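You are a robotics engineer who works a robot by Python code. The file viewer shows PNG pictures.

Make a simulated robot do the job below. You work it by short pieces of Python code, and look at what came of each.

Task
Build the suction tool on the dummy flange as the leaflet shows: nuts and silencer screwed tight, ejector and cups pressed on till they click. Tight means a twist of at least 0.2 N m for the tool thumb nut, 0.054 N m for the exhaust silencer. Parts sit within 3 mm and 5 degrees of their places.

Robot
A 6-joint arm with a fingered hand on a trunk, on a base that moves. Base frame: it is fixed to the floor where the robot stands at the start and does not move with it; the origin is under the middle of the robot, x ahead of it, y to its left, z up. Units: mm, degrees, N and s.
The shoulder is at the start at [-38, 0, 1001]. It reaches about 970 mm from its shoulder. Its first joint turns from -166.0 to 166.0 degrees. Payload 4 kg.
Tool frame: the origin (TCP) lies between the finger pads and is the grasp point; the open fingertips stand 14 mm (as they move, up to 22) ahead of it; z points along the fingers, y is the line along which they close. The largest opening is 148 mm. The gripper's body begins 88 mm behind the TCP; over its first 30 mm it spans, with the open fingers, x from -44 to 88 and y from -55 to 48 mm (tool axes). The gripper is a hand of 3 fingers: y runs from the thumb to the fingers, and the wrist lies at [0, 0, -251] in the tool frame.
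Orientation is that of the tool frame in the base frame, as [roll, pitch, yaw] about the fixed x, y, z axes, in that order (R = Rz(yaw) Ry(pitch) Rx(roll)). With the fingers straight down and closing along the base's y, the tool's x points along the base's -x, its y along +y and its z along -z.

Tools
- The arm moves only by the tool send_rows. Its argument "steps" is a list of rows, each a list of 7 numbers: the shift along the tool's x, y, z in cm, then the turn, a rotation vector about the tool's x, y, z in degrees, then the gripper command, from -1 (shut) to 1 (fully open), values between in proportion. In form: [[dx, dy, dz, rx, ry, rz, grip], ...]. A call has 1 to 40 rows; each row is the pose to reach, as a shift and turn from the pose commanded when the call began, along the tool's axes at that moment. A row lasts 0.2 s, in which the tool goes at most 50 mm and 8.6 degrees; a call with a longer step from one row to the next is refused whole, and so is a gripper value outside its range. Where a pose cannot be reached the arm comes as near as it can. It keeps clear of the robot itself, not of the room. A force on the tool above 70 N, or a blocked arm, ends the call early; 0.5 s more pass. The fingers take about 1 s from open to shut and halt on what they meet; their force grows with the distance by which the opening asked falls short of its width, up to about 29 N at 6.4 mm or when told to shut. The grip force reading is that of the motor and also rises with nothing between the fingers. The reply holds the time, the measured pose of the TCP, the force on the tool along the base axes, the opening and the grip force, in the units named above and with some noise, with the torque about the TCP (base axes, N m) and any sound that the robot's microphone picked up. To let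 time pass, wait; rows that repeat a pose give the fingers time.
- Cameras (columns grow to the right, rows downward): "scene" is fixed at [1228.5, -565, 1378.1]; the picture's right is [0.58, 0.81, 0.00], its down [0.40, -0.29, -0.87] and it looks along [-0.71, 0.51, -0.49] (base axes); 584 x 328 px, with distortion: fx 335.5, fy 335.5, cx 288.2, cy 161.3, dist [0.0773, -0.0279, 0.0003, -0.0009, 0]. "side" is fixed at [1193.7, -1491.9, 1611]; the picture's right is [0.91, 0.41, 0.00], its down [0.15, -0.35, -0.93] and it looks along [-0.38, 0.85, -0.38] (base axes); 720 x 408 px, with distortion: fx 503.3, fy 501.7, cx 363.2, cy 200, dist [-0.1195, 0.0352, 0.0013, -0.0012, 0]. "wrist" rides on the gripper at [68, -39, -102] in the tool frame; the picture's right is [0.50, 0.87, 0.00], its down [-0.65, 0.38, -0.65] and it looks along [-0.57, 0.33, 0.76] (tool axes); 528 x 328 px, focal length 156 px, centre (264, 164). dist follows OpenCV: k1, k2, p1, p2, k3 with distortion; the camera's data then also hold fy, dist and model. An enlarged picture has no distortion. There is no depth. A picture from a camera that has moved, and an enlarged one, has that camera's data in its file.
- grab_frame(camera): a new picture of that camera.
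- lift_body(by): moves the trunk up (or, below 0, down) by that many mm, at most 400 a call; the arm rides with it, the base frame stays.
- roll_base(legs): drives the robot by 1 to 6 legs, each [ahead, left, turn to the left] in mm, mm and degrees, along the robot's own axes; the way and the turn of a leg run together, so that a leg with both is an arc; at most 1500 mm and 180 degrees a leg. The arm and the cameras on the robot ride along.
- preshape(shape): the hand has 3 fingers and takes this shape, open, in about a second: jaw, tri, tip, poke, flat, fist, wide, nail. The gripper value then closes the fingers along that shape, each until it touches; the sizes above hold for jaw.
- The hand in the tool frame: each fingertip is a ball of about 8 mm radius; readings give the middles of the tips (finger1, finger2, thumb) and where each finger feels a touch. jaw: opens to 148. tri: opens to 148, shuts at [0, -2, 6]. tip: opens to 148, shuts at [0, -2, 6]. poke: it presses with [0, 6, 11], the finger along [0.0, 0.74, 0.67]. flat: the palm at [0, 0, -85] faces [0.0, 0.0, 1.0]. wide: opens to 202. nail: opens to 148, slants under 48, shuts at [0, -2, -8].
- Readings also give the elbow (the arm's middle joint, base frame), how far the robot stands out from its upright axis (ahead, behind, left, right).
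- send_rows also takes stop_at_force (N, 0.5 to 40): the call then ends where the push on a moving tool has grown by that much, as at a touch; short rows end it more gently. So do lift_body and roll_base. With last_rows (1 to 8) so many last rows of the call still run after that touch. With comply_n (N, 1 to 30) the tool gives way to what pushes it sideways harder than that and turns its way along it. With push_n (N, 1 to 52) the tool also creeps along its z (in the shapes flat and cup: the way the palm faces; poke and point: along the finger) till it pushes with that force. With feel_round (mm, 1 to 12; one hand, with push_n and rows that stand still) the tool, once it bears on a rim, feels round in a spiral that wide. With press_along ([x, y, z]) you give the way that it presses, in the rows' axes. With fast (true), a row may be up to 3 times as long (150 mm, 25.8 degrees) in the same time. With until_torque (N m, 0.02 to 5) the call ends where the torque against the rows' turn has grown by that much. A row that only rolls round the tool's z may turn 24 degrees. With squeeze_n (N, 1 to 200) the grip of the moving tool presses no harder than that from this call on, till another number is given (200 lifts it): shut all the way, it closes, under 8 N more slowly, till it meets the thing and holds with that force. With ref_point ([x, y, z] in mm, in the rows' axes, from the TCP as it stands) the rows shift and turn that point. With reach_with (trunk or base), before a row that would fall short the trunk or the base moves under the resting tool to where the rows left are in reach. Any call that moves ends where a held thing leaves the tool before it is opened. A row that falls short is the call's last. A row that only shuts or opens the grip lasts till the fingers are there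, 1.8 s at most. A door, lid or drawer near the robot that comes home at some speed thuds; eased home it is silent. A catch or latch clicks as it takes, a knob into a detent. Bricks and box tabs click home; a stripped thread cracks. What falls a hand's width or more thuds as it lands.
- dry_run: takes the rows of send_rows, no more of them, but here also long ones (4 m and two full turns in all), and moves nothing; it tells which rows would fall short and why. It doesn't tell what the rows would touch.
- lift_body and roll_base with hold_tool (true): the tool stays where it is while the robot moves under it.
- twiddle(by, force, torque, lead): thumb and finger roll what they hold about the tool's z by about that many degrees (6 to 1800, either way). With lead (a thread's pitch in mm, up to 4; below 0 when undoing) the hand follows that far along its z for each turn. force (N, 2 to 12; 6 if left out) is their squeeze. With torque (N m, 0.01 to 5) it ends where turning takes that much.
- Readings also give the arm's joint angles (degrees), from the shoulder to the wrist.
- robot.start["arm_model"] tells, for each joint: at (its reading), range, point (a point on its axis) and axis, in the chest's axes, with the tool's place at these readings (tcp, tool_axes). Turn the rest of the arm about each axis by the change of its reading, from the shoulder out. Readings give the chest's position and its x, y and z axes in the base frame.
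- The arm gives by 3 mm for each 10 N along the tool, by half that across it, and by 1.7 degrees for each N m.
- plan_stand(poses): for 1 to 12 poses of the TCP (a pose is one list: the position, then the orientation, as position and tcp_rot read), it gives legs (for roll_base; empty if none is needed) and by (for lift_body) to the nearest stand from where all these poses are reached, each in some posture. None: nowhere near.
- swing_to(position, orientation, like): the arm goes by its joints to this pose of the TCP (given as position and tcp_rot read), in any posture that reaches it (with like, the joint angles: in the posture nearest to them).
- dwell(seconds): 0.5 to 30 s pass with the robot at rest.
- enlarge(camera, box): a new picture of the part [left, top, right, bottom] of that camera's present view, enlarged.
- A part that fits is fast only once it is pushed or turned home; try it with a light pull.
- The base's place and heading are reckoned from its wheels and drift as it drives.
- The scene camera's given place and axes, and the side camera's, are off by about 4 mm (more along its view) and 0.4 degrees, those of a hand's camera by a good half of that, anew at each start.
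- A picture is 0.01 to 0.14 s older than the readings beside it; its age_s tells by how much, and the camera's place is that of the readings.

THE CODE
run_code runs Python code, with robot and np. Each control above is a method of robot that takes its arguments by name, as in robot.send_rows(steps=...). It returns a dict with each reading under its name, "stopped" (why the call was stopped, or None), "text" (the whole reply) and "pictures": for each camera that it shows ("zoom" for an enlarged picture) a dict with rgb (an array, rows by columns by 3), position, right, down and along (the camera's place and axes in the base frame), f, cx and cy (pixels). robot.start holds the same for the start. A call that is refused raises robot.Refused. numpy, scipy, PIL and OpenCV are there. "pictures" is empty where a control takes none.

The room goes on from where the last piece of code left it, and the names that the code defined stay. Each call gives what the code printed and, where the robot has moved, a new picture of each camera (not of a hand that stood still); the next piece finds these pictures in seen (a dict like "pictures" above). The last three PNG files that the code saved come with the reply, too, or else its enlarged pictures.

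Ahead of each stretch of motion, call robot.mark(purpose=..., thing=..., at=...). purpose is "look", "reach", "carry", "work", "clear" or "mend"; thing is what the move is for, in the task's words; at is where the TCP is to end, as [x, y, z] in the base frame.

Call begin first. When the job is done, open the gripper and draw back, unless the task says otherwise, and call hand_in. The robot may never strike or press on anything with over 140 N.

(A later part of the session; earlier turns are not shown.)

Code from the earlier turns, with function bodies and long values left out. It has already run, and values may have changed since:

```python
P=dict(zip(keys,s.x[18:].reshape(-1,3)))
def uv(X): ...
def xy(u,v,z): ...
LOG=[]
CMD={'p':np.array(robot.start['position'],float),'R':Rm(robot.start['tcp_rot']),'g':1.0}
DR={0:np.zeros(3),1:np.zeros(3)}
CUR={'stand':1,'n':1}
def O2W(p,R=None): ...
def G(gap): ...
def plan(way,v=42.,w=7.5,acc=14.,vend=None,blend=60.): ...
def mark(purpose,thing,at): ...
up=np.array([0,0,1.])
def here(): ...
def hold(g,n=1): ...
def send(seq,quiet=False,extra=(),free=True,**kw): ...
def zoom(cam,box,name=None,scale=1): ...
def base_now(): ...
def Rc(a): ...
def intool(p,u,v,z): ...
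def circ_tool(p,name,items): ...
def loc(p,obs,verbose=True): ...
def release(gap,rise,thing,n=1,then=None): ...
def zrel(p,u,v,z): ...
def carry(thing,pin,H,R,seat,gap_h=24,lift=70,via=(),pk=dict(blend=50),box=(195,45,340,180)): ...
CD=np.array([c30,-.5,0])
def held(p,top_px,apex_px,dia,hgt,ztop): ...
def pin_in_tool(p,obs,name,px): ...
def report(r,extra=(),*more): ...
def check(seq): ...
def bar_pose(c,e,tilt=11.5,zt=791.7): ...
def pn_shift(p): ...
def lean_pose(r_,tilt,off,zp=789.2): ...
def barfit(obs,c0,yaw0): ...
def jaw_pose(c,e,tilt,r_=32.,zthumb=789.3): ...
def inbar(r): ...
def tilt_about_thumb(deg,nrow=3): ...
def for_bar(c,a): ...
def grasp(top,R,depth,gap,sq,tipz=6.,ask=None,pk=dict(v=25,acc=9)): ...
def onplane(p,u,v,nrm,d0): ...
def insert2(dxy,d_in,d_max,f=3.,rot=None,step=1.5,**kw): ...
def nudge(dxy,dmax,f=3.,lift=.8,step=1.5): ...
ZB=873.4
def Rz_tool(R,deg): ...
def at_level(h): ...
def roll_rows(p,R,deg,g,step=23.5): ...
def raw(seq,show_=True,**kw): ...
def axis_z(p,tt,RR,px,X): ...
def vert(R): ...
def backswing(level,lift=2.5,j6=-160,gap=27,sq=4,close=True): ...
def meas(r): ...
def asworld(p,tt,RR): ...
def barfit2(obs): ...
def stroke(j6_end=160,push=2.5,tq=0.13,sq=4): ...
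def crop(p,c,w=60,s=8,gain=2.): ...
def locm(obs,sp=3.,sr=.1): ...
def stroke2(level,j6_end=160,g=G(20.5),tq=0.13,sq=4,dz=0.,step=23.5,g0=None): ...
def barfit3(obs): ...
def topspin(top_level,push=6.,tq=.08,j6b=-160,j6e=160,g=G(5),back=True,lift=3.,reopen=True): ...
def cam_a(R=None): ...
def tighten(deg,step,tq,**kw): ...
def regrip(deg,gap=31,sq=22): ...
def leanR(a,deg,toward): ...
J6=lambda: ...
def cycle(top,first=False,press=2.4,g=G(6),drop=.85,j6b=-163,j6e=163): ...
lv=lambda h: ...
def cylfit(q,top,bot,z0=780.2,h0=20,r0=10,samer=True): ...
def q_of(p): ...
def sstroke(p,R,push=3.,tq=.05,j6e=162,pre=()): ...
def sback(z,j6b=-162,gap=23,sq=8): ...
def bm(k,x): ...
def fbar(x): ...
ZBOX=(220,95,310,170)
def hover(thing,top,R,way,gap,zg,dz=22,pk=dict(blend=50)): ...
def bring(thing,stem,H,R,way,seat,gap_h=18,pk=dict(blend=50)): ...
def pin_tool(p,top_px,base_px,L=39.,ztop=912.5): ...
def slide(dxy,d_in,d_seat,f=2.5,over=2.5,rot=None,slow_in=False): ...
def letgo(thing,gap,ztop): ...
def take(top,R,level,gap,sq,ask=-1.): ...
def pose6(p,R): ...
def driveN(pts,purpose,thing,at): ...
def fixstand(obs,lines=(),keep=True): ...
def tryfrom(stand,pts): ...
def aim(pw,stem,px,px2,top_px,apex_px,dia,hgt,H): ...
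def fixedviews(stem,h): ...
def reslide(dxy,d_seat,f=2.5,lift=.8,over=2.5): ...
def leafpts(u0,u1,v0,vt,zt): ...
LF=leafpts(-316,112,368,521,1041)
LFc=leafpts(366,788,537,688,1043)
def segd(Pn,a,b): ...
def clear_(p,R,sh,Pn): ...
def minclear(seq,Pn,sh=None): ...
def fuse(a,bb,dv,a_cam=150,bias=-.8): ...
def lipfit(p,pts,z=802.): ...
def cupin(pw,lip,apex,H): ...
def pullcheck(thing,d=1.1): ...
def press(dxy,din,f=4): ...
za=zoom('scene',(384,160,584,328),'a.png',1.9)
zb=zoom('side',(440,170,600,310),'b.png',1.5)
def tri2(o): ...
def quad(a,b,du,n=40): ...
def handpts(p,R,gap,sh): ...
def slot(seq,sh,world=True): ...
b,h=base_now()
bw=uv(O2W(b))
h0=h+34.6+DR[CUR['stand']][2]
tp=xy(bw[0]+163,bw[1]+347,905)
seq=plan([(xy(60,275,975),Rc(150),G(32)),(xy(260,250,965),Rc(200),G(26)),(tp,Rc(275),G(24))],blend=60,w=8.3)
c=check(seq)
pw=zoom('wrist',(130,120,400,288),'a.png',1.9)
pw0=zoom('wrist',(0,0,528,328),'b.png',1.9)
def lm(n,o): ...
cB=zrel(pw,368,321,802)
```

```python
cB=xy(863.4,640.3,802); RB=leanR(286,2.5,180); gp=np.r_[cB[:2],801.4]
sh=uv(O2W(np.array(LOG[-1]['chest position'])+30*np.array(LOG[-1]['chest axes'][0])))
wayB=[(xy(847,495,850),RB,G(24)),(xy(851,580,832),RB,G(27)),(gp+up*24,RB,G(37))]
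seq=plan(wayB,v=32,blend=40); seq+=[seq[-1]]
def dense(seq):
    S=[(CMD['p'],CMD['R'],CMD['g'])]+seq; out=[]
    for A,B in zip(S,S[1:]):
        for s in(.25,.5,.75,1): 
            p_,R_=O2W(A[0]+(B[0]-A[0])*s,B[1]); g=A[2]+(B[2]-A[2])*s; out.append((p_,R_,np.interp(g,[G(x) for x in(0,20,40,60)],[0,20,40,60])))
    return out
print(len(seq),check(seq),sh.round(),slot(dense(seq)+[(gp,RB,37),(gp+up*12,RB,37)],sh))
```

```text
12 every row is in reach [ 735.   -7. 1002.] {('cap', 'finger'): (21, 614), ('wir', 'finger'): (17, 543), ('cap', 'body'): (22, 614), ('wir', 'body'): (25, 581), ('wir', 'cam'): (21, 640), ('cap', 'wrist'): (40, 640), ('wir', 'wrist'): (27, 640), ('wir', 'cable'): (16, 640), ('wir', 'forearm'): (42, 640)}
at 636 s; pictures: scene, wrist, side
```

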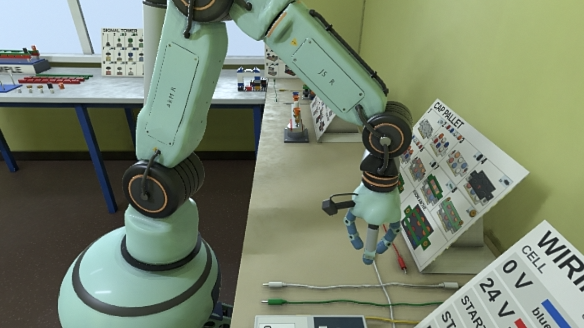

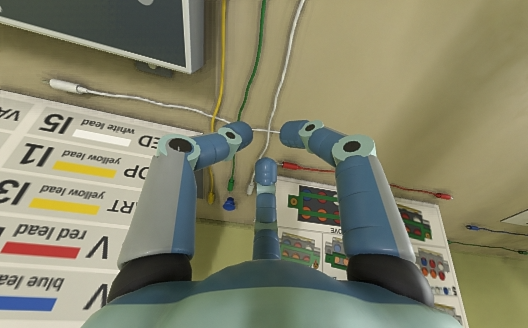

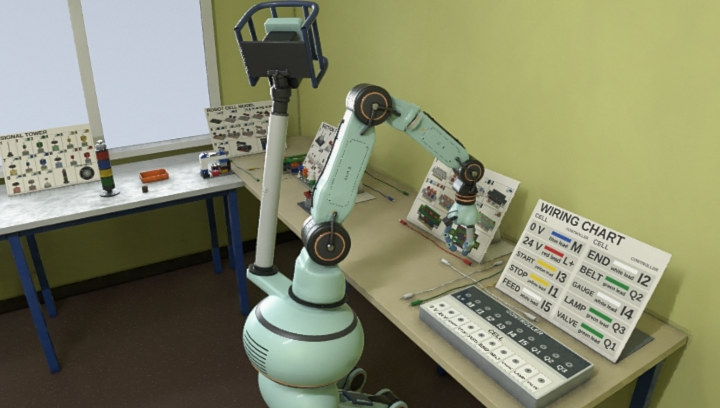

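```python
mark('reach','blue cup',gp)
r=send(seq,extra=('joint angles',))
pw=zoom('wrist',ZBOX,'a.png',1.8)
zb2=zoom('side',(460,160,580,290),'b.png',1.4)
za2=zoom('scene',(420,120,584,300),'c.png',1.7)
```

```text
t=638.6 uv=[864.26 640.67 825.46] rpy=[-177.55    0.5  -138.58] F=[-0.3, 0.7, -0.4] M=[-0.03, 0.01, -0.01] gap=34.1 ff=0.1 inn [ 1.42 -0.28  0.1 ] [-0.12  0.08  0.01] rows 12
    joint angles : [20.4, 44.3, 0.0, 59.4, 1.6, 65.2, -87.5]
at 639 s; pictures: scene, wrist, side, a.png, b.png, c.png
```

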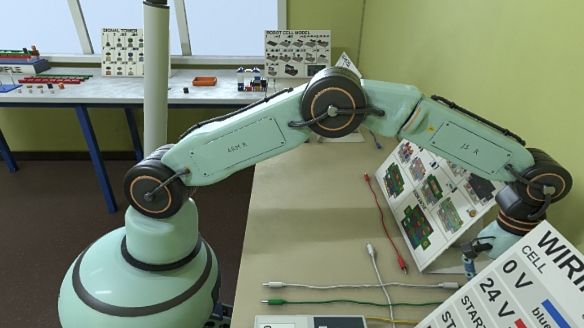

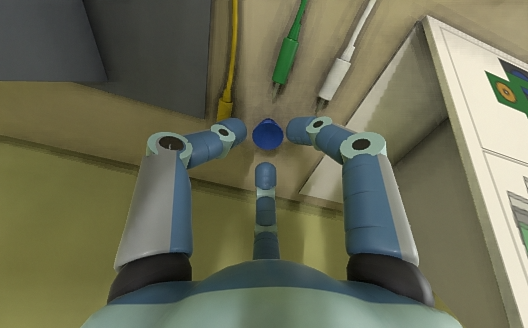

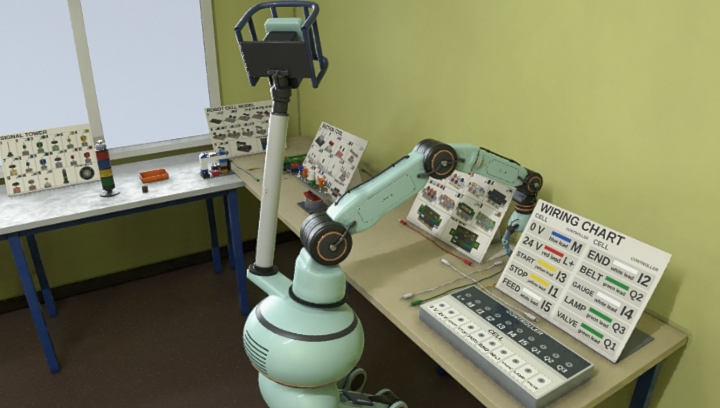

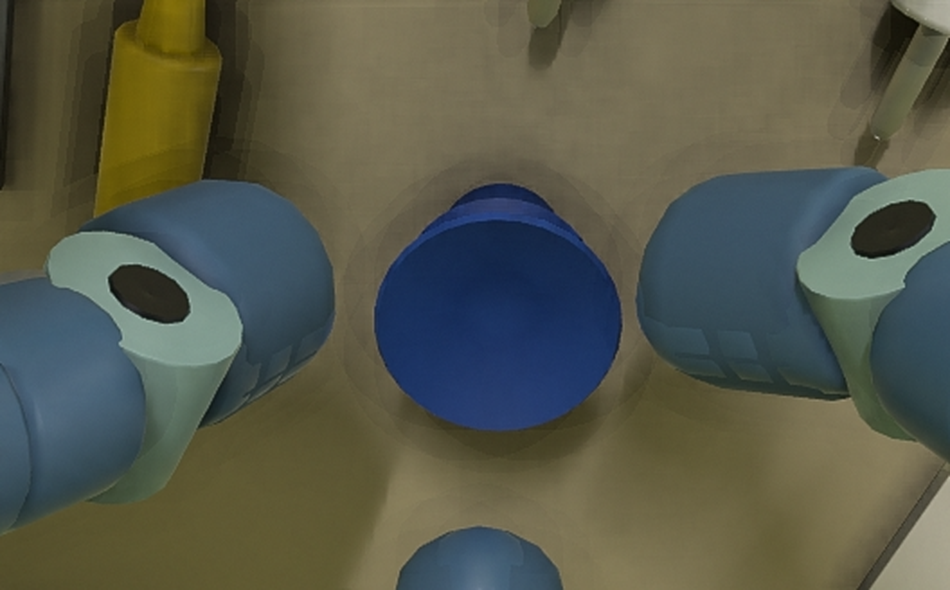

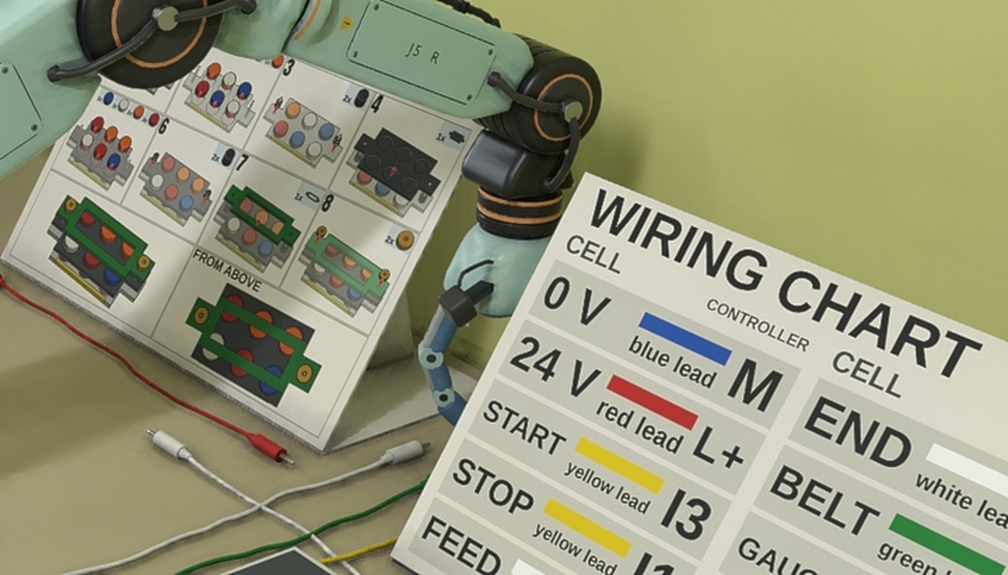

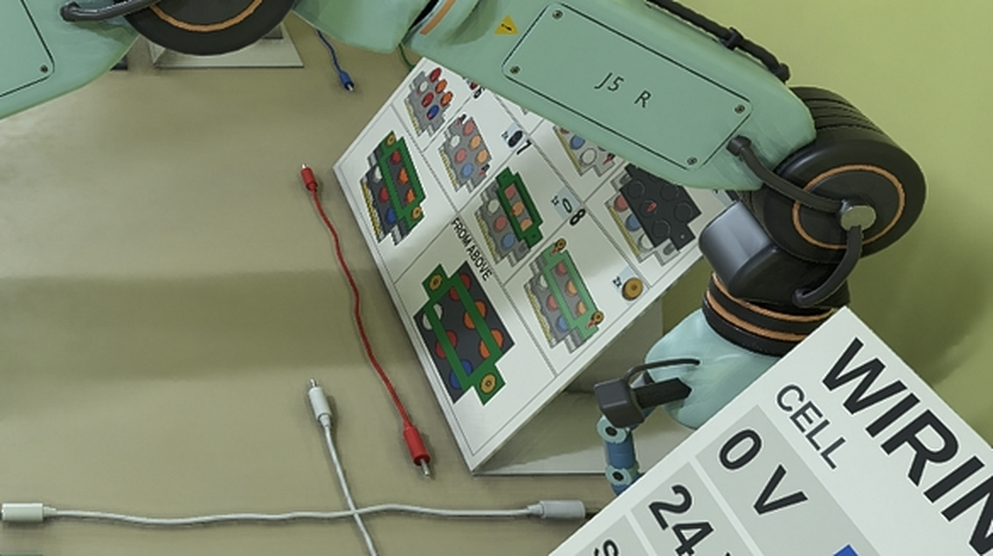

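```python
c=lipfit(pw,[(374,320),(622,322),(499,213),(498,431)])
print((uv(zrel(pw,205,150,786))-uv(c)).round())
H=take(c,RB,15.2,37,8); print(H)
pw=zoom('wrist',(220,80,310,170),'a.png',1.8)
```

```text
lip [863.03 640.46 802.  ] dia 28.7 [-0. -0.  0.  0.]
[ 38.  -4. -16.]
   resid [-0.58  0.8 ]
t=641.0 uv=[863.33 640.88 801.23] rpy=[-177.57    0.62 -138.59] F=[-0.3, -0.6, 0.0] M=[-0.01, 0.02, 0.03] gap=20.6 ff=8.2 inn [ 1.12  0.42 -0.39] [ 0.03 -0.04  0.  ] rows 3
    mean force : [-0.14, 0.32, 0.25]
    fingertips : [[15.1, 8.8, 4.6], [-16.2, 9.0, 5.9], [-0.3, -15.9, 6.3]]
    touch : [[11.4, 6.5, 4.0], [-10.8, 7.4, 3.9], [-0.6, -11.4, 4.0]]
21.03127705766269
at 641 s; pictures: scene, wrist, side, a.png
```

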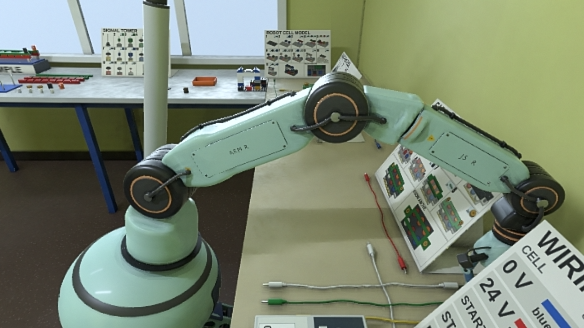

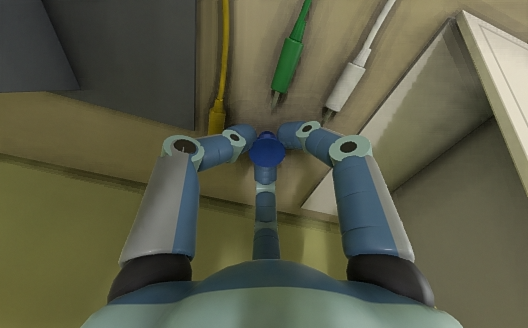

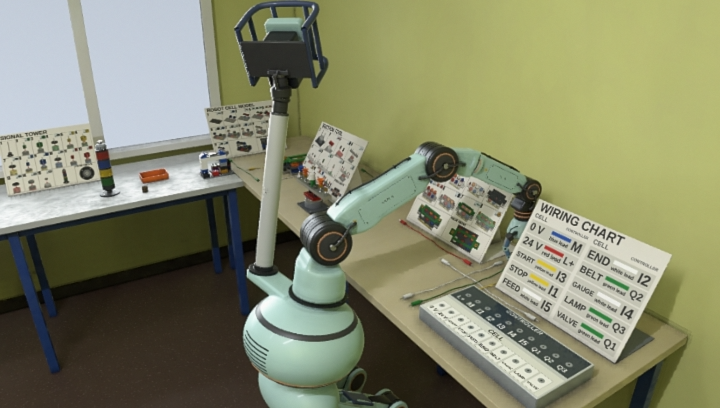

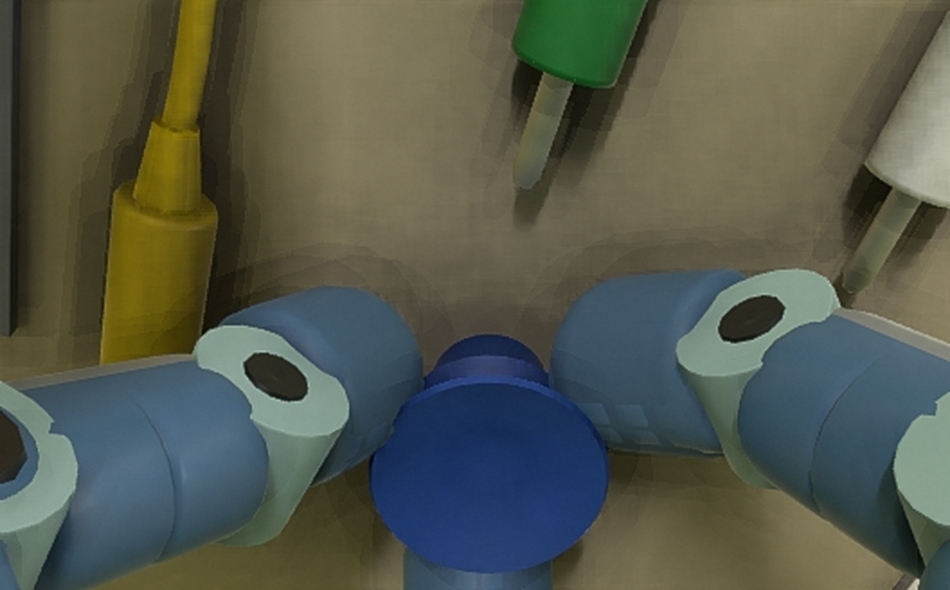

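```python
lp,bb=cupin(pw,[(370,476),(609,474),(489,377),(490,572)],(488,335),H)
p,R=here()
wayO=[(np.r_[p[:2],832],RB,None),(xy(851,580,838),RB,None),(xy(846,490,848),RB,None),(xy(838,410,870),RB,None),(xy(400,300,962),Rc(300),None)]
tp=P['s1']+up*(H+8)
seq=plan(wayO+[(tp+up*22,Rc(300),None),(tp,Rc(300),None)],blend=40)
print(len(seq),check(seq),slot([(a,b,23) for a,b,_ in dense(seq)],sh),minclear(seq,LFc))
print([uv(O2W(s[0])).round() for s in seq[:12]])
```

```text
lip [-0.43  1.58 14.65] neck [-0.65  1.83 21.03]
27 every row is in reach {('cap', 'finger'): (24, 620), ('wir', 'finger'): (18, 544), ('cap', 'body'): (22, 620), ('wir', 'body'): (24, 584), ('wir', 'cam'): (21, 640), ('cap', 'wrist'): (40, 640), ('wir', 'wrist'): (28, 640), ('wir', 'cable'): (16, 639), ('wir', 'forearm'): (42, 640)} ({'tips': 31, 'knuckles': 1, 'body': 10, 'cam': 64, 'forearm': 39}, 663, array([ 735.,   -7., 1002.]))
[array([863., 641., 809.]), array([862., 637., 829.]), array([856., 605., 836.]), array([850., 564., 840.]), array([848., 524., 844.]), array([845., 484., 851.]), array([841., 444., 861.]), array([823., 411., 872.]), array([786., 397., 881.]), array([747., 387., 889.]), array([708., 377., 897.]), array([669., 368., 905.])]
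at 641 s; pictures: scene, wrist, side
```

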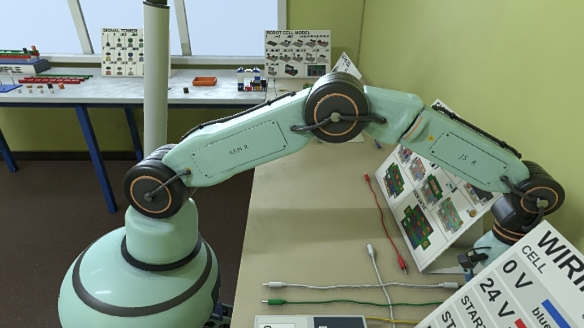

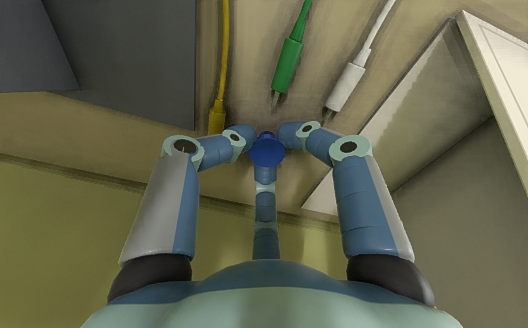

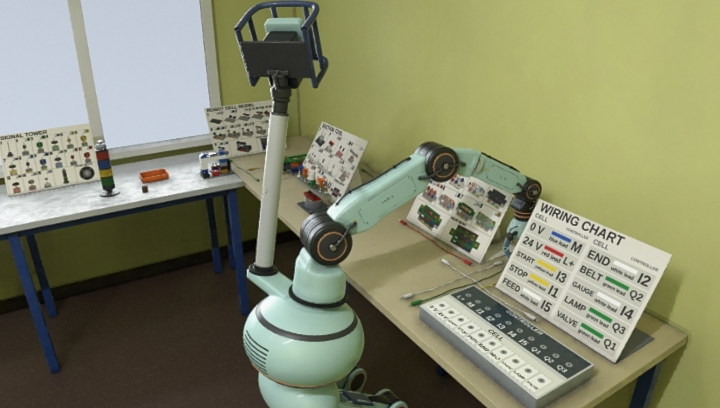

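```python
pw=bring('blue cup','s1',H,Rc(300),wayO,28,gap_h=8,pk=dict(blend=40,v=37))
fv=fixedviews('s1',8)
```

```text
t=647.5 uv=[174.12 283.1  941.61] rpy=[-179.93    0.03 -124.57] F=[-0.1, -0.2, 0.6] M=[0.01, 0.0, -0.01] gap=20.1 ff=8.2 inn [-1.07 -0.43 -0.02] [-0.02 -0.11  0.04] rows 30
    fingertips : [[16.2, 9.1, 5.2], [-15.9, 10.5, 6.3], [0.4, -16.5, 5.4]]
    touch : [[11.4, 8.0, 3.0], [-11.6, 8.2, 4.4], [-0.3, -9.7, 3.8]]
    joint angles : [-56.8, 37.5, 0.0, 60.7, -9.8, 75.7, -22.0]
scene stem [467.9 286.7] up [  0.7 -51.8] u [0.26 2.58] v [ 6.89 -0.04]
side stem [576.4 352.1] up [ -1.6 -44.6] u [2.75 1.79] v [ 5.29 -1.12]
at 647 s; pictures: scene, wrist, side, a.png, b.png, c.png
```

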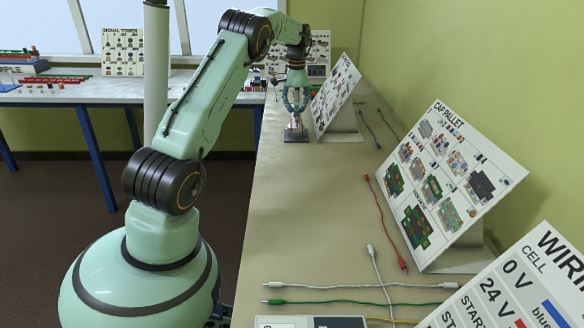

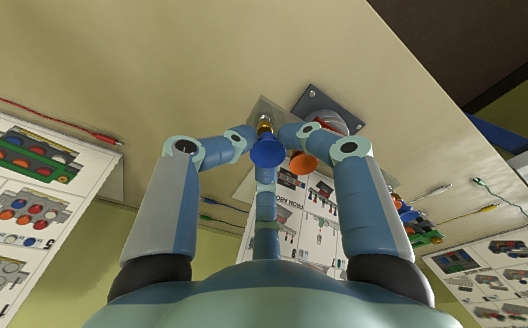

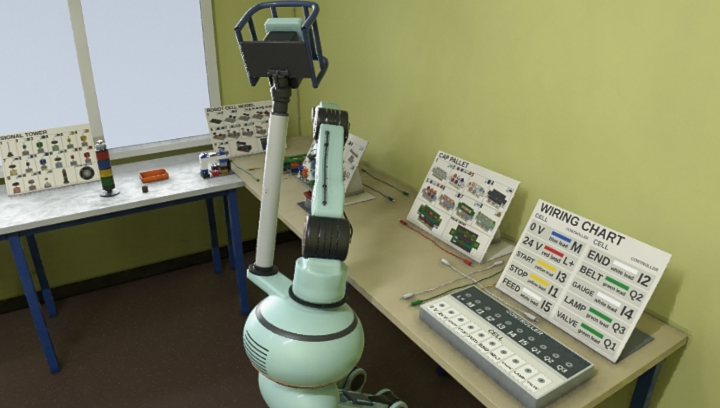

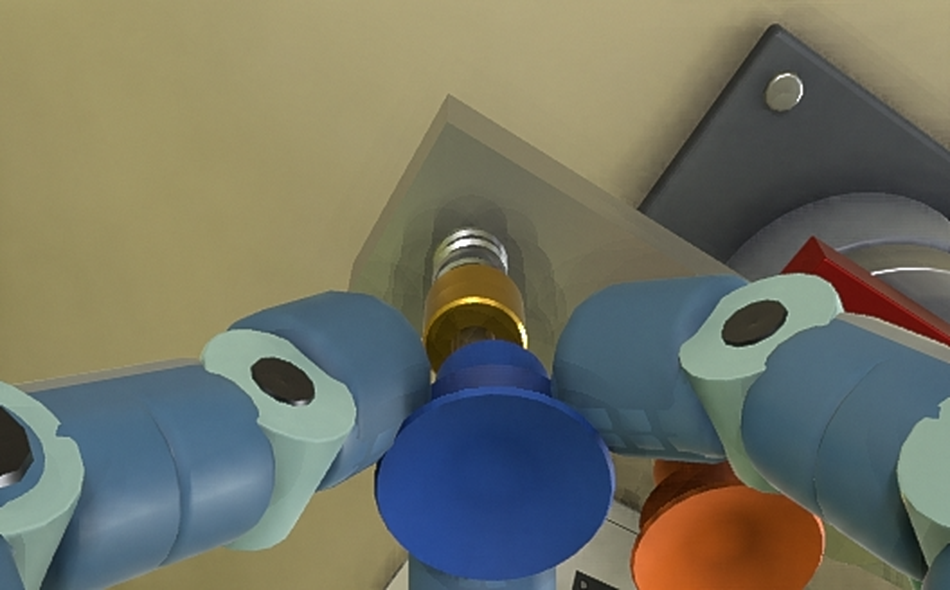

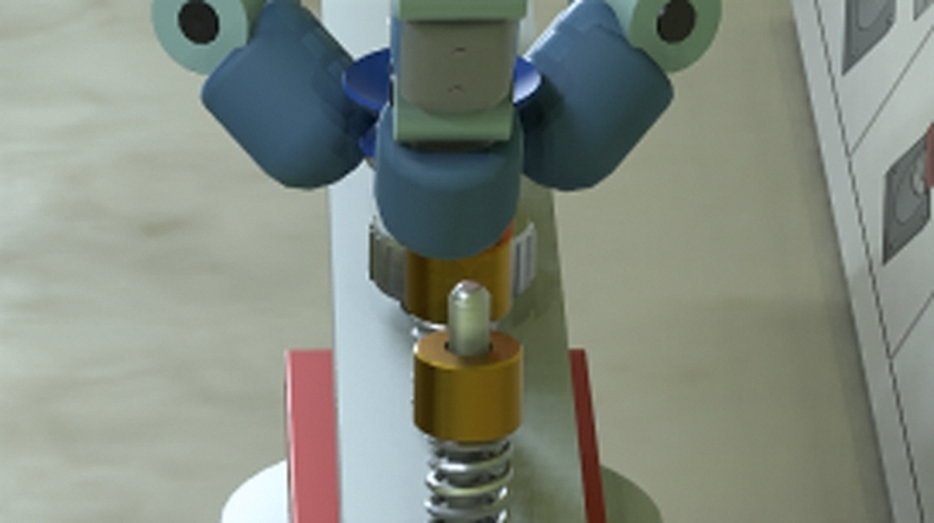

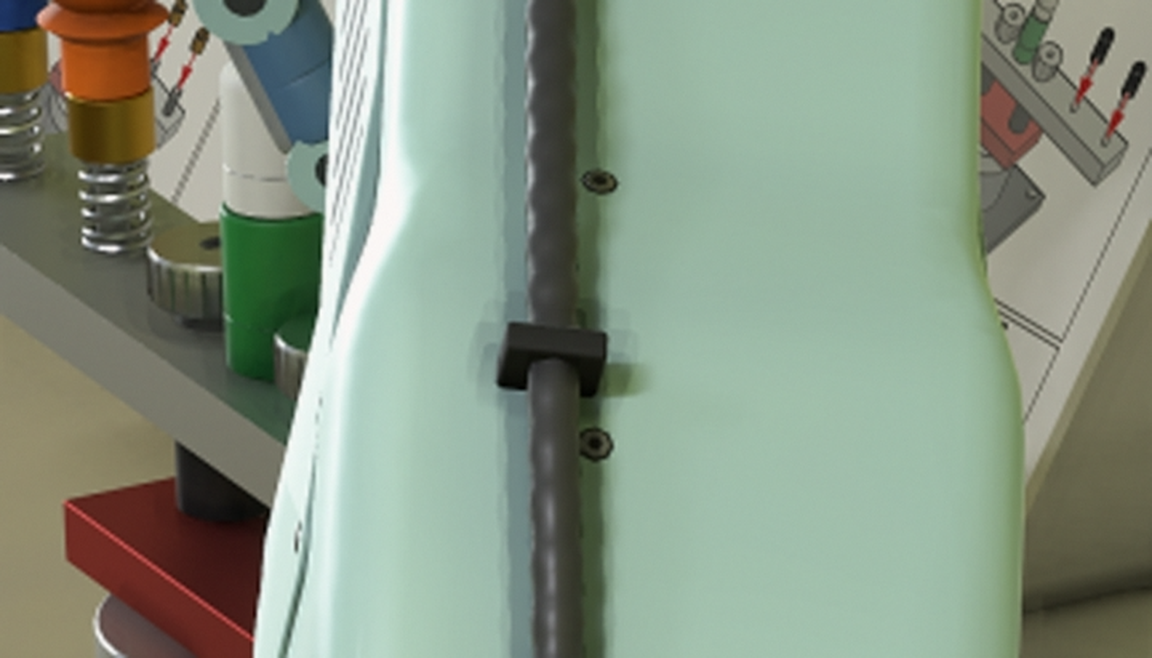

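```python
t,R=here(); zt=t[2]-912.5
lp,bb=cupin(pw,[(375,484),(615,482),(495,387),(495,579)],(491,341),H)
a=intool(pw,476,345,zt+11); print('shaft',a, 'collar top',intool(pw,476,296,zt+11)-CD*7.85)
dxy=fuse(a,bb,4.2); print(dxy)
pz=zoom('wrist',(245,110,290,160),'a.png',1.8)
```

```text
lip [-1.19  2.81 14.71] neck [-1.22  2.63 21.03]
shaft [-4.98  2.73 40.11] collar top [-4.64  2.49 40.11]
lat -1.79 along -4.1 -3.8148502538655915 uv [-0.39  4.25]
[-4.25  0.38]
at 647 s; pictures: a.png
```

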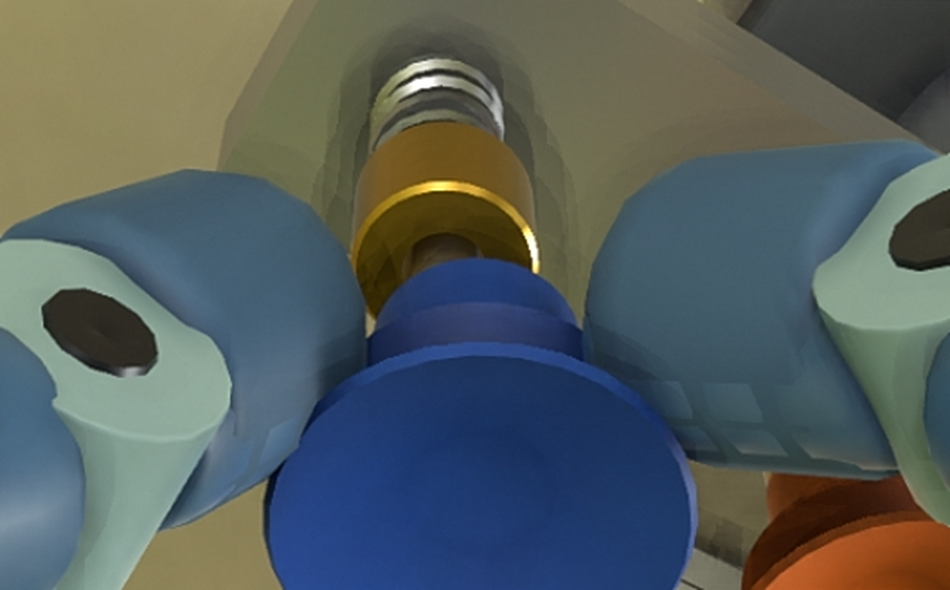

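```python
din=zt-H
mark('work','blue cup',np.r_[P['s1'][:2],ZB+28+H])
r=press((-4.25,.25),din)
if r.get('heard'): r=pullcheck('blue cup',1.4)
pw=zoom('wrist',(220,80,310,170),'a.png',1.8)
zs=zoom('scene',(280,105,312,145),'b.png',2)
```

```text
t=650.8 uv=[173.81 287.53 922.74] rpy=[-179.94    0.   -124.58] F=[0.3, -0.5, -0.5] M=[0.01, -0.06, 0.0] gap=20.9 ff=7.9 inn [0.15 0.45 2.41] [-0.07 -0.11 -0.03]
    STOP stopped in row 13: the force on the tool changed by as much as was asked; the commanded po
    fingertips : [[16.2, 9.2, 5.2], [-15.1, 9.5, 6.3], [0.4, -16.5, 5.4]]
    touch : [[11.2, 7.2, 4.2], [-10.5, 7.3, 4.6], [-0.6, -11.2, 4.0]]
    heard : snap
    went down 18.9 tip of pin at 8.1
651.5 [292.8, 141.3, 923.4] [2.8, -0.5, -2.8] [2.3, 0.17, -1.94] None None
at 652 s; pictures: scene, wrist, side, a.png, b.png
```

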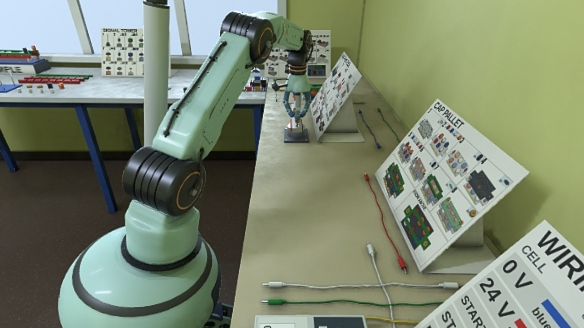

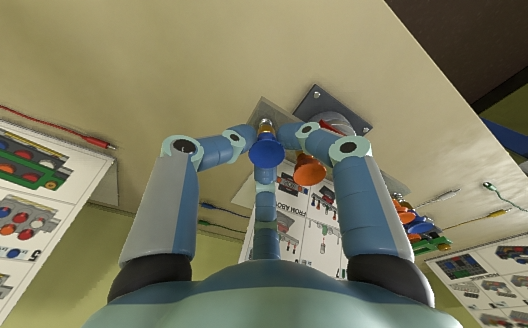

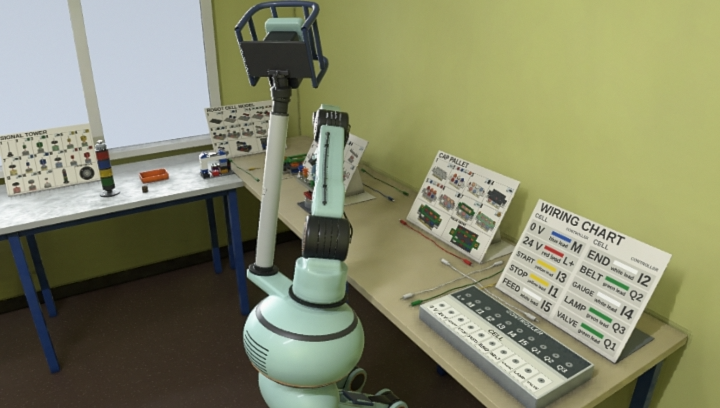

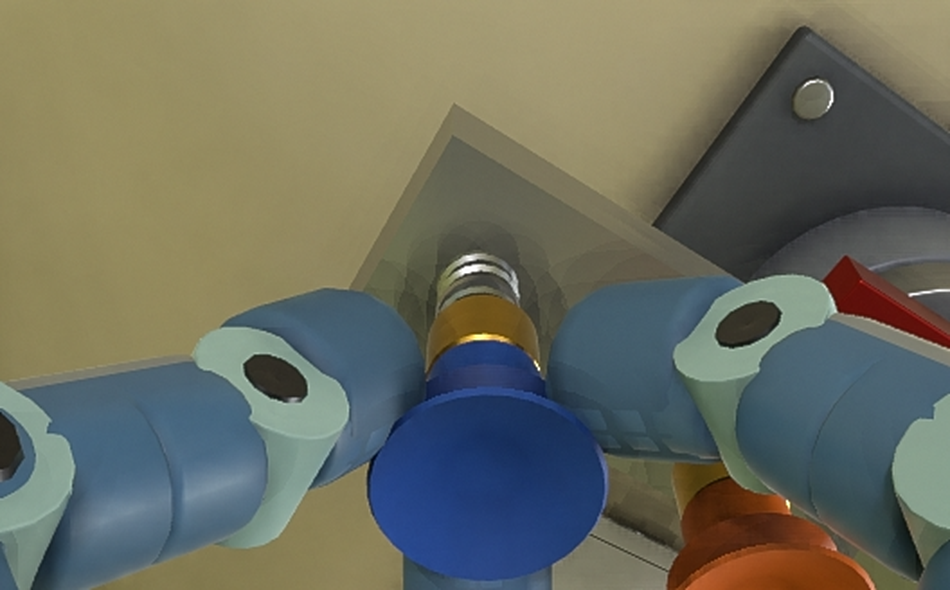

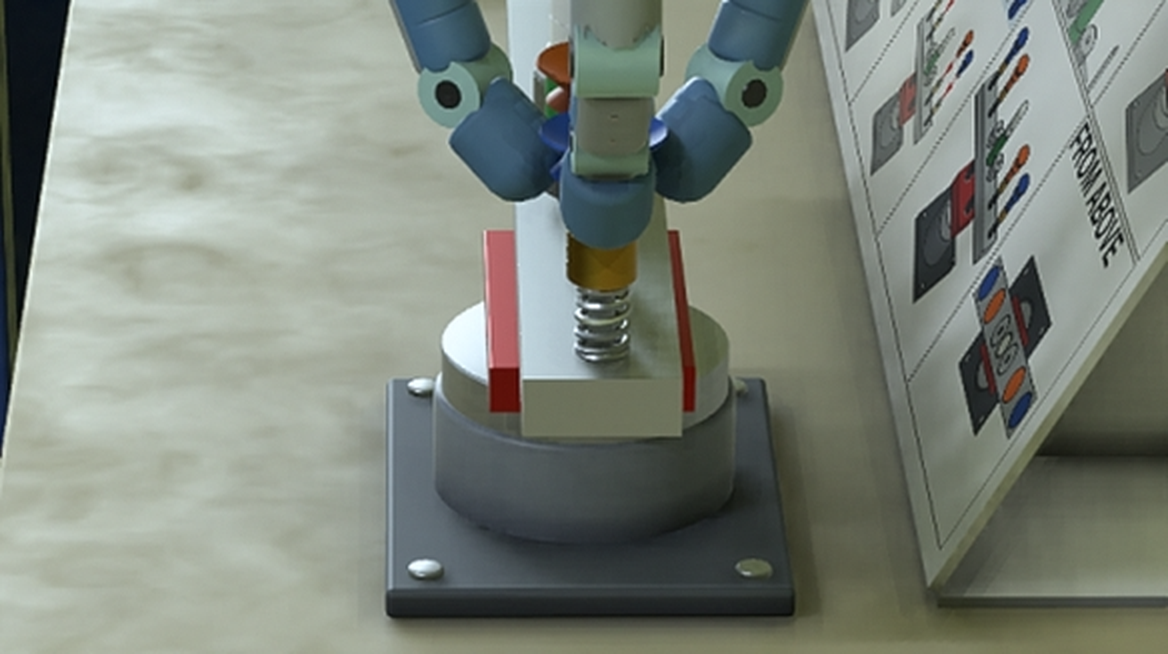

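```python
old=fv['scene']
fv2=fixedviews('s1',8)
new=fv2['scene']
from PIL import Image
A=old['rgb'];B=new['rgb']; print(A.shape)
h=A.shape[0]; im=np.concatenate([A[int(h*.62):,150:440],B[int(h*.62):,150:440]],0)
Image.fromarray(im).resize((im.shape[1]*3,im.shape[0]*3),Image.BICUBIC).save('c.png')
for nm,I in(('old',A),('new',B)):
    g=I.astype(float).mean(2)
    for y in (300,315):
        row=g[y-2:y+3].mean(0); d=np.gradient(row); 
        l=190+np.argmax(np.abs(d[190:230])); r_=345+np.argmax(np.abs(d[345:375])); print(nm,y,l,r_)
```

```text
scene stem [467.9 286.7] up [  0.7 -51.8] u [0.26 2.58] v [ 6.89 -0.04]
side stem [576.4 352.1] up [ -1.6 -44.6] u [2.75 1.79] v [ 5.29 -1.12]
(327, 584, 3)
old 300 213 363
old 315 213 365
new 300 213 363
new 315 213 365
at 652 s; pictures: b.png, c.png
```

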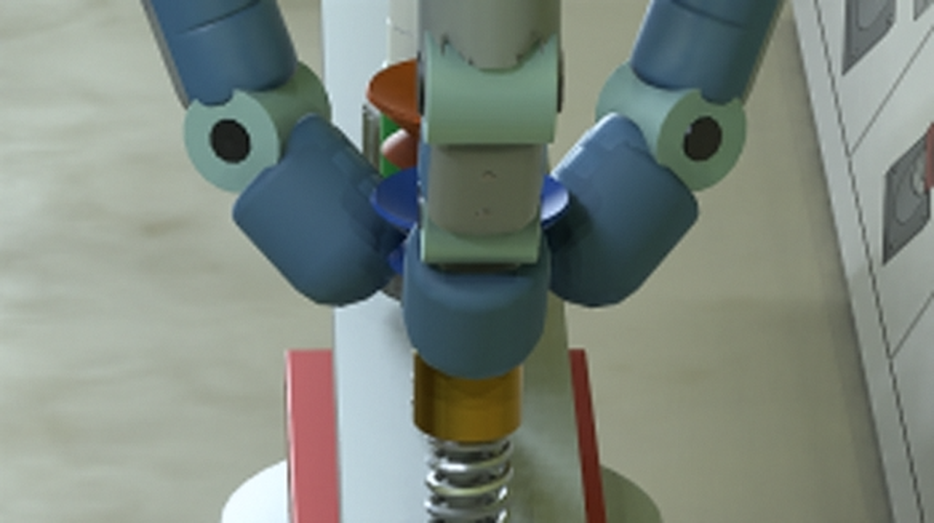

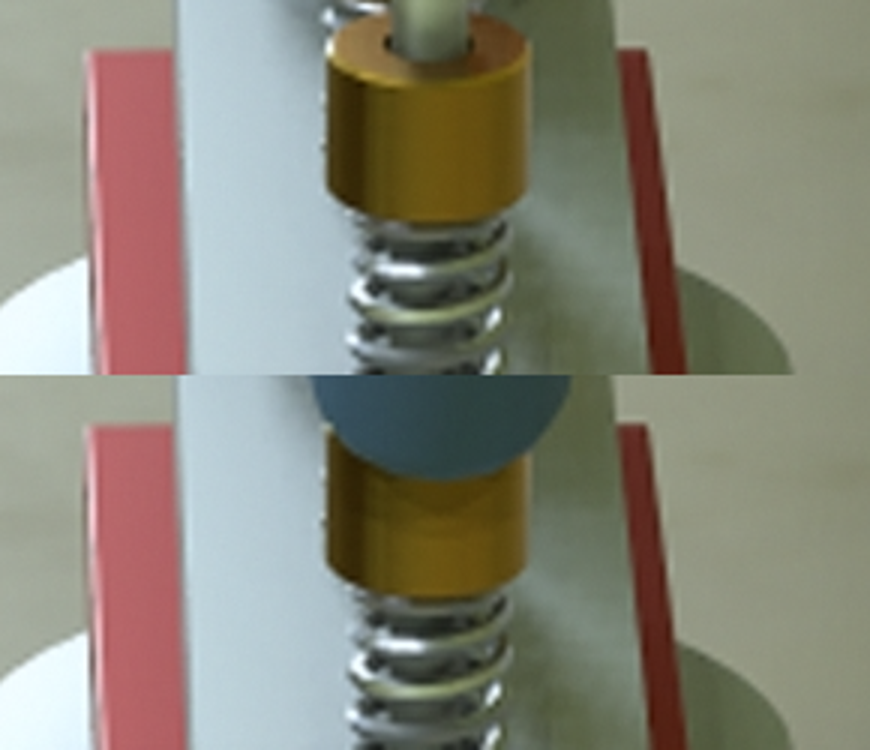

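```python
p,R=here(); tp=xy(470,310,985)
mark('clear','blue cup',tp)
seq=hold(G(37),1); g0=CMD['g']; CMD['g']=G(37)
seq+=plan([(np.r_[p[:2],975],R,G(37)),(tp,R,G(70))],blend=22)
c=check(seq); print(len(seq),c); print([uv(O2W(s[0])).round(0) for s in seq]); assert 'every row' in c
r=send(seq)
z1=zoom('side',(293,163,337,203),'a.png',1.5)
z2=zoom('scene',(280,92,312,145),'b.png',1.8)
```

```text
13 every row is in reach
[array([174., 288., 924.]), array([174., 288., 931.]), array([174., 288., 952.]), array([192., 289., 975.]), array([233., 292., 977.]), array([273., 295., 978.]), array([314., 298., 980.]), array([354., 301., 981.]), array([394., 304., 982.]), array([427., 307., 984.]), array([451., 309., 984.]), array([465., 310., 985.]), array([470., 310., 985.])]
t=655.2 uv=[469.95 308.69 984.67] rpy=[-179.91    0.01 -124.6 ] F=[-0.8, 1.5, 0.0] M=[-0.02, 0.0, 0.02] gap=69.3 ff=0.0 inn [-1.3  -1.75 -0.53] [-0.01 -0.04 -0.02] rows 13
at 655 s; pictures: scene, wrist, side, a.png, b.png
```

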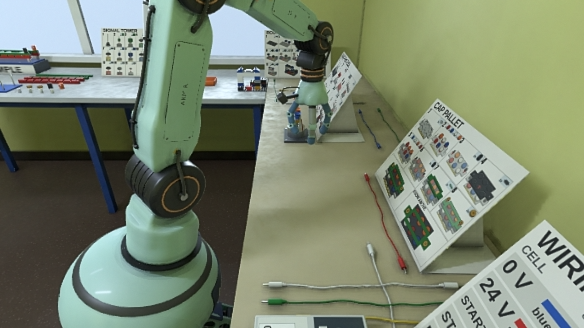

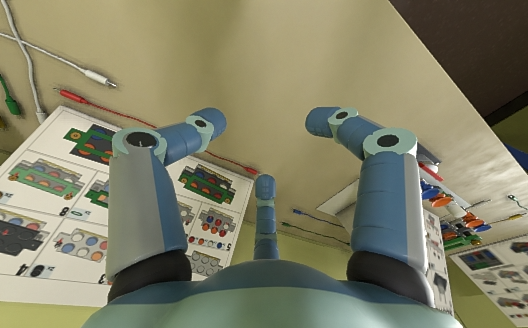

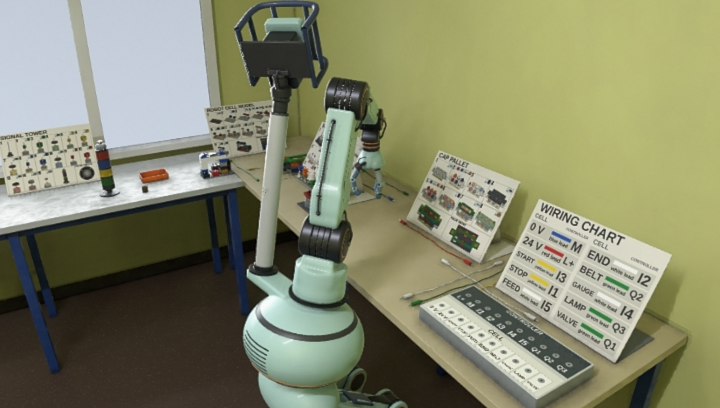

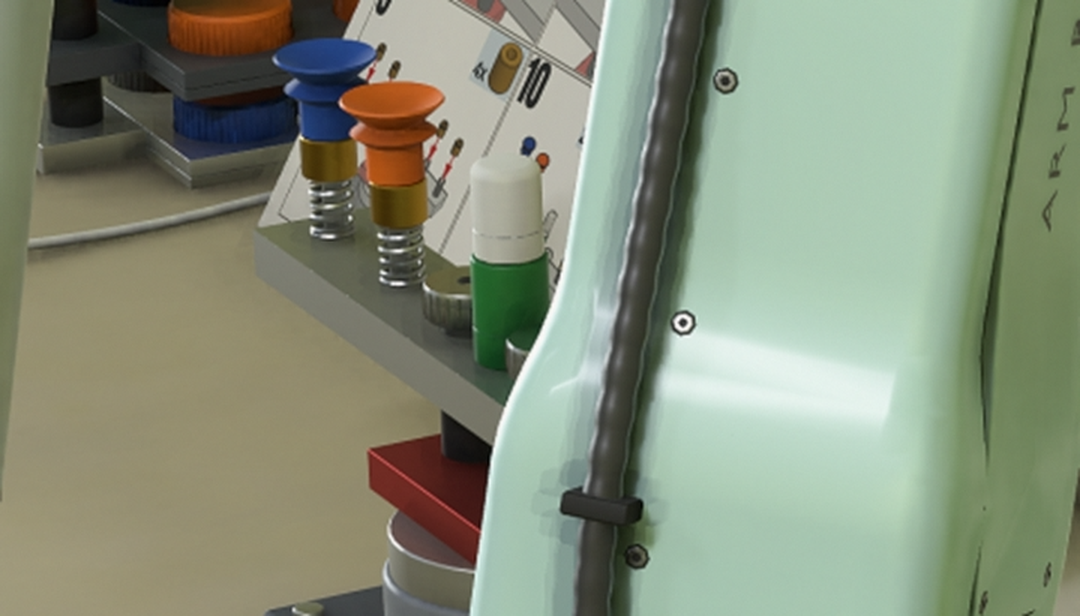

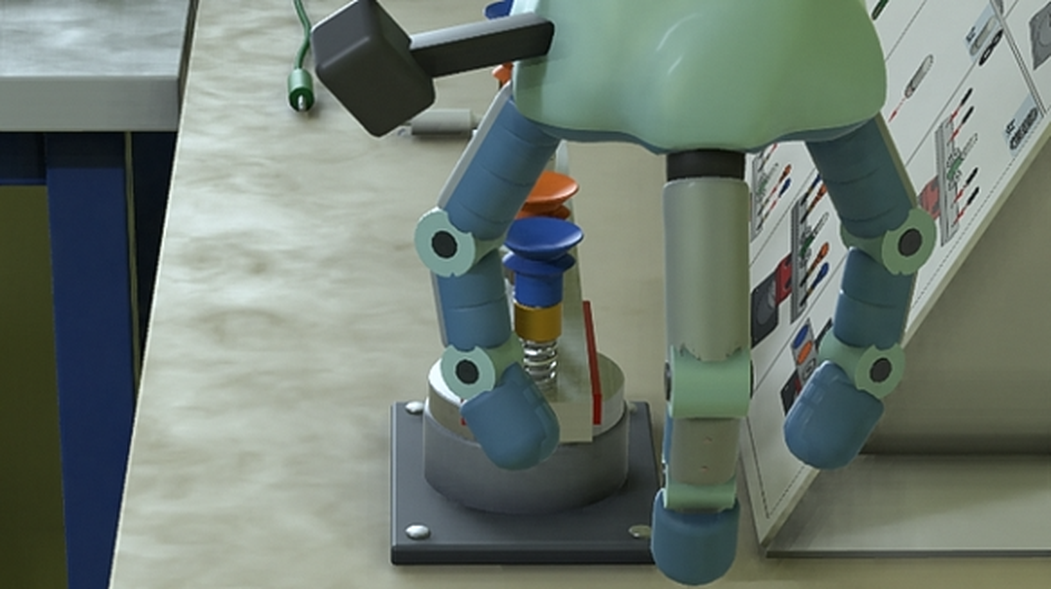

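```python
fv3=fixedviews('s1',0)
z3=zoom('wrist',(405,160,480,235),'a.png',1.8)
```

```text
scene stem [467.9 260. ] up [0. 0.] u [0.26 2.58] v [ 6.89 -0.04]
side stem [576.4 328.4] up [0. 0.] u [2.75 1.79] v [ 5.29 -1.12]
at 655 s; pictures: b.png, c.png, a.png
```

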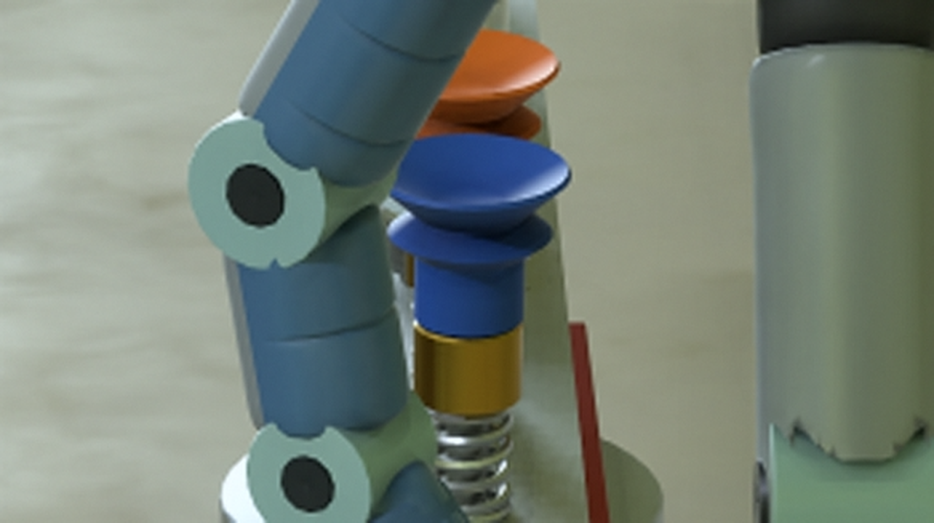

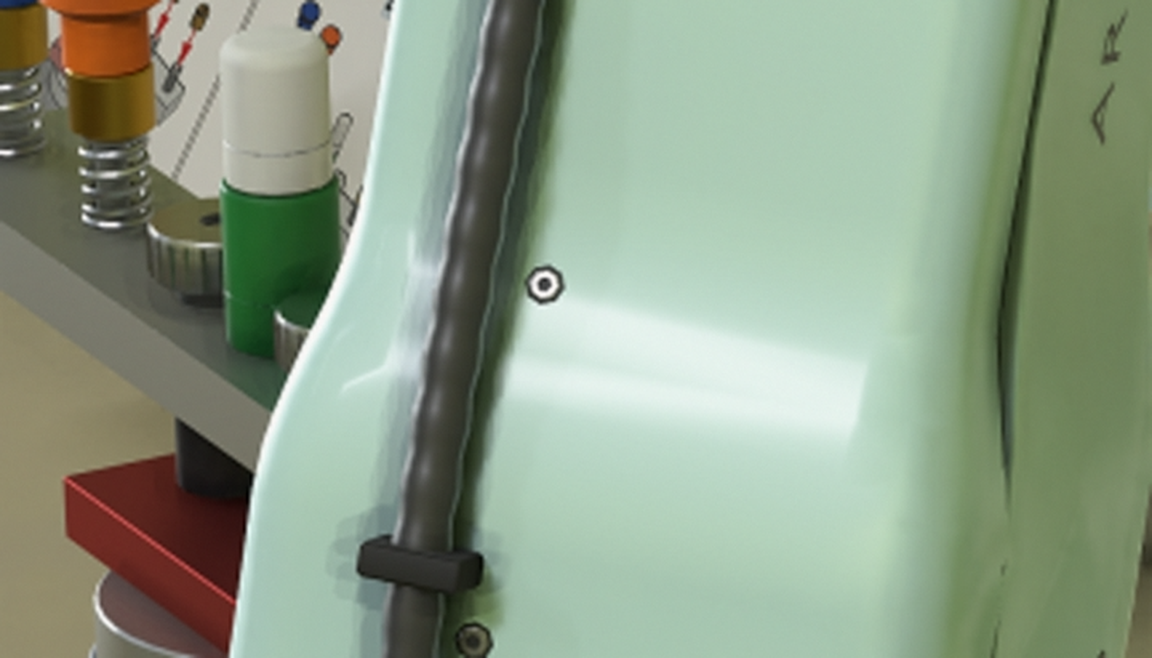

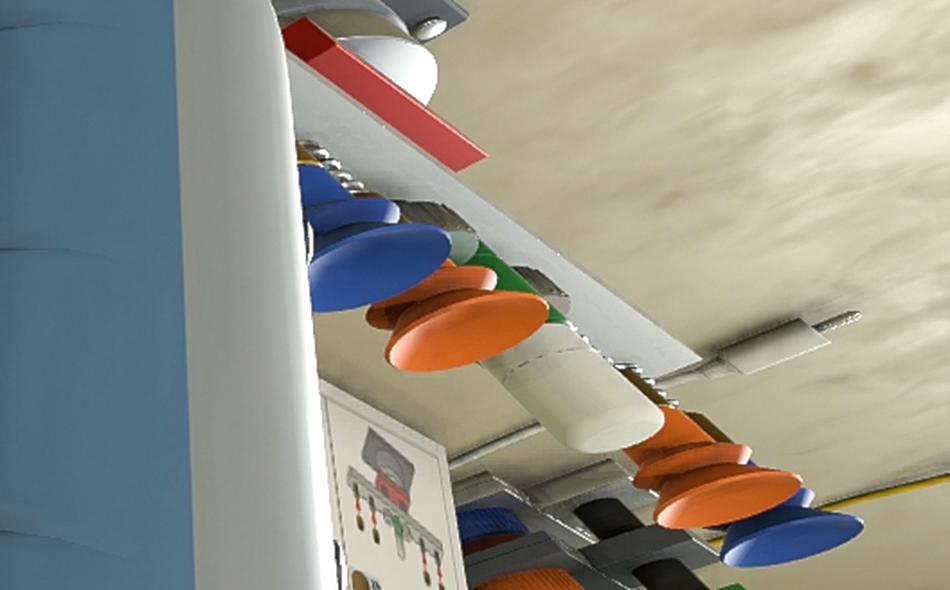

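```python
for cam,nm in(('scene','a.png'),('side','b.png')):
    A=robot.start['pictures'][cam]['rgb']; B=robot.grab_frame(camera=cam)['pictures'][cam]['rgb']
    D=np.clip(np.abs(A.astype(float)-B).max(2)*4,0,255).astype(np.uint8)
    im=np.concatenate([A,np.dstack([D]*3)],0); Image.fromarray(im).resize((int(im.shape[1]*1.5),int(im.shape[0]*1.5)),Image.BICUBIC).save(nm)
print([ (r['time_s'],r['heard']) for r in LOG if isinstance(r,dict) and r.get('heard')])
```

```text
[(348.0, 'snap'), (584.3, 'snap'), (605.4, 'snap'), (624.5, 'snap'), (650.8, 'snap')]
at 655 s; pictures: a.png, b.png
```

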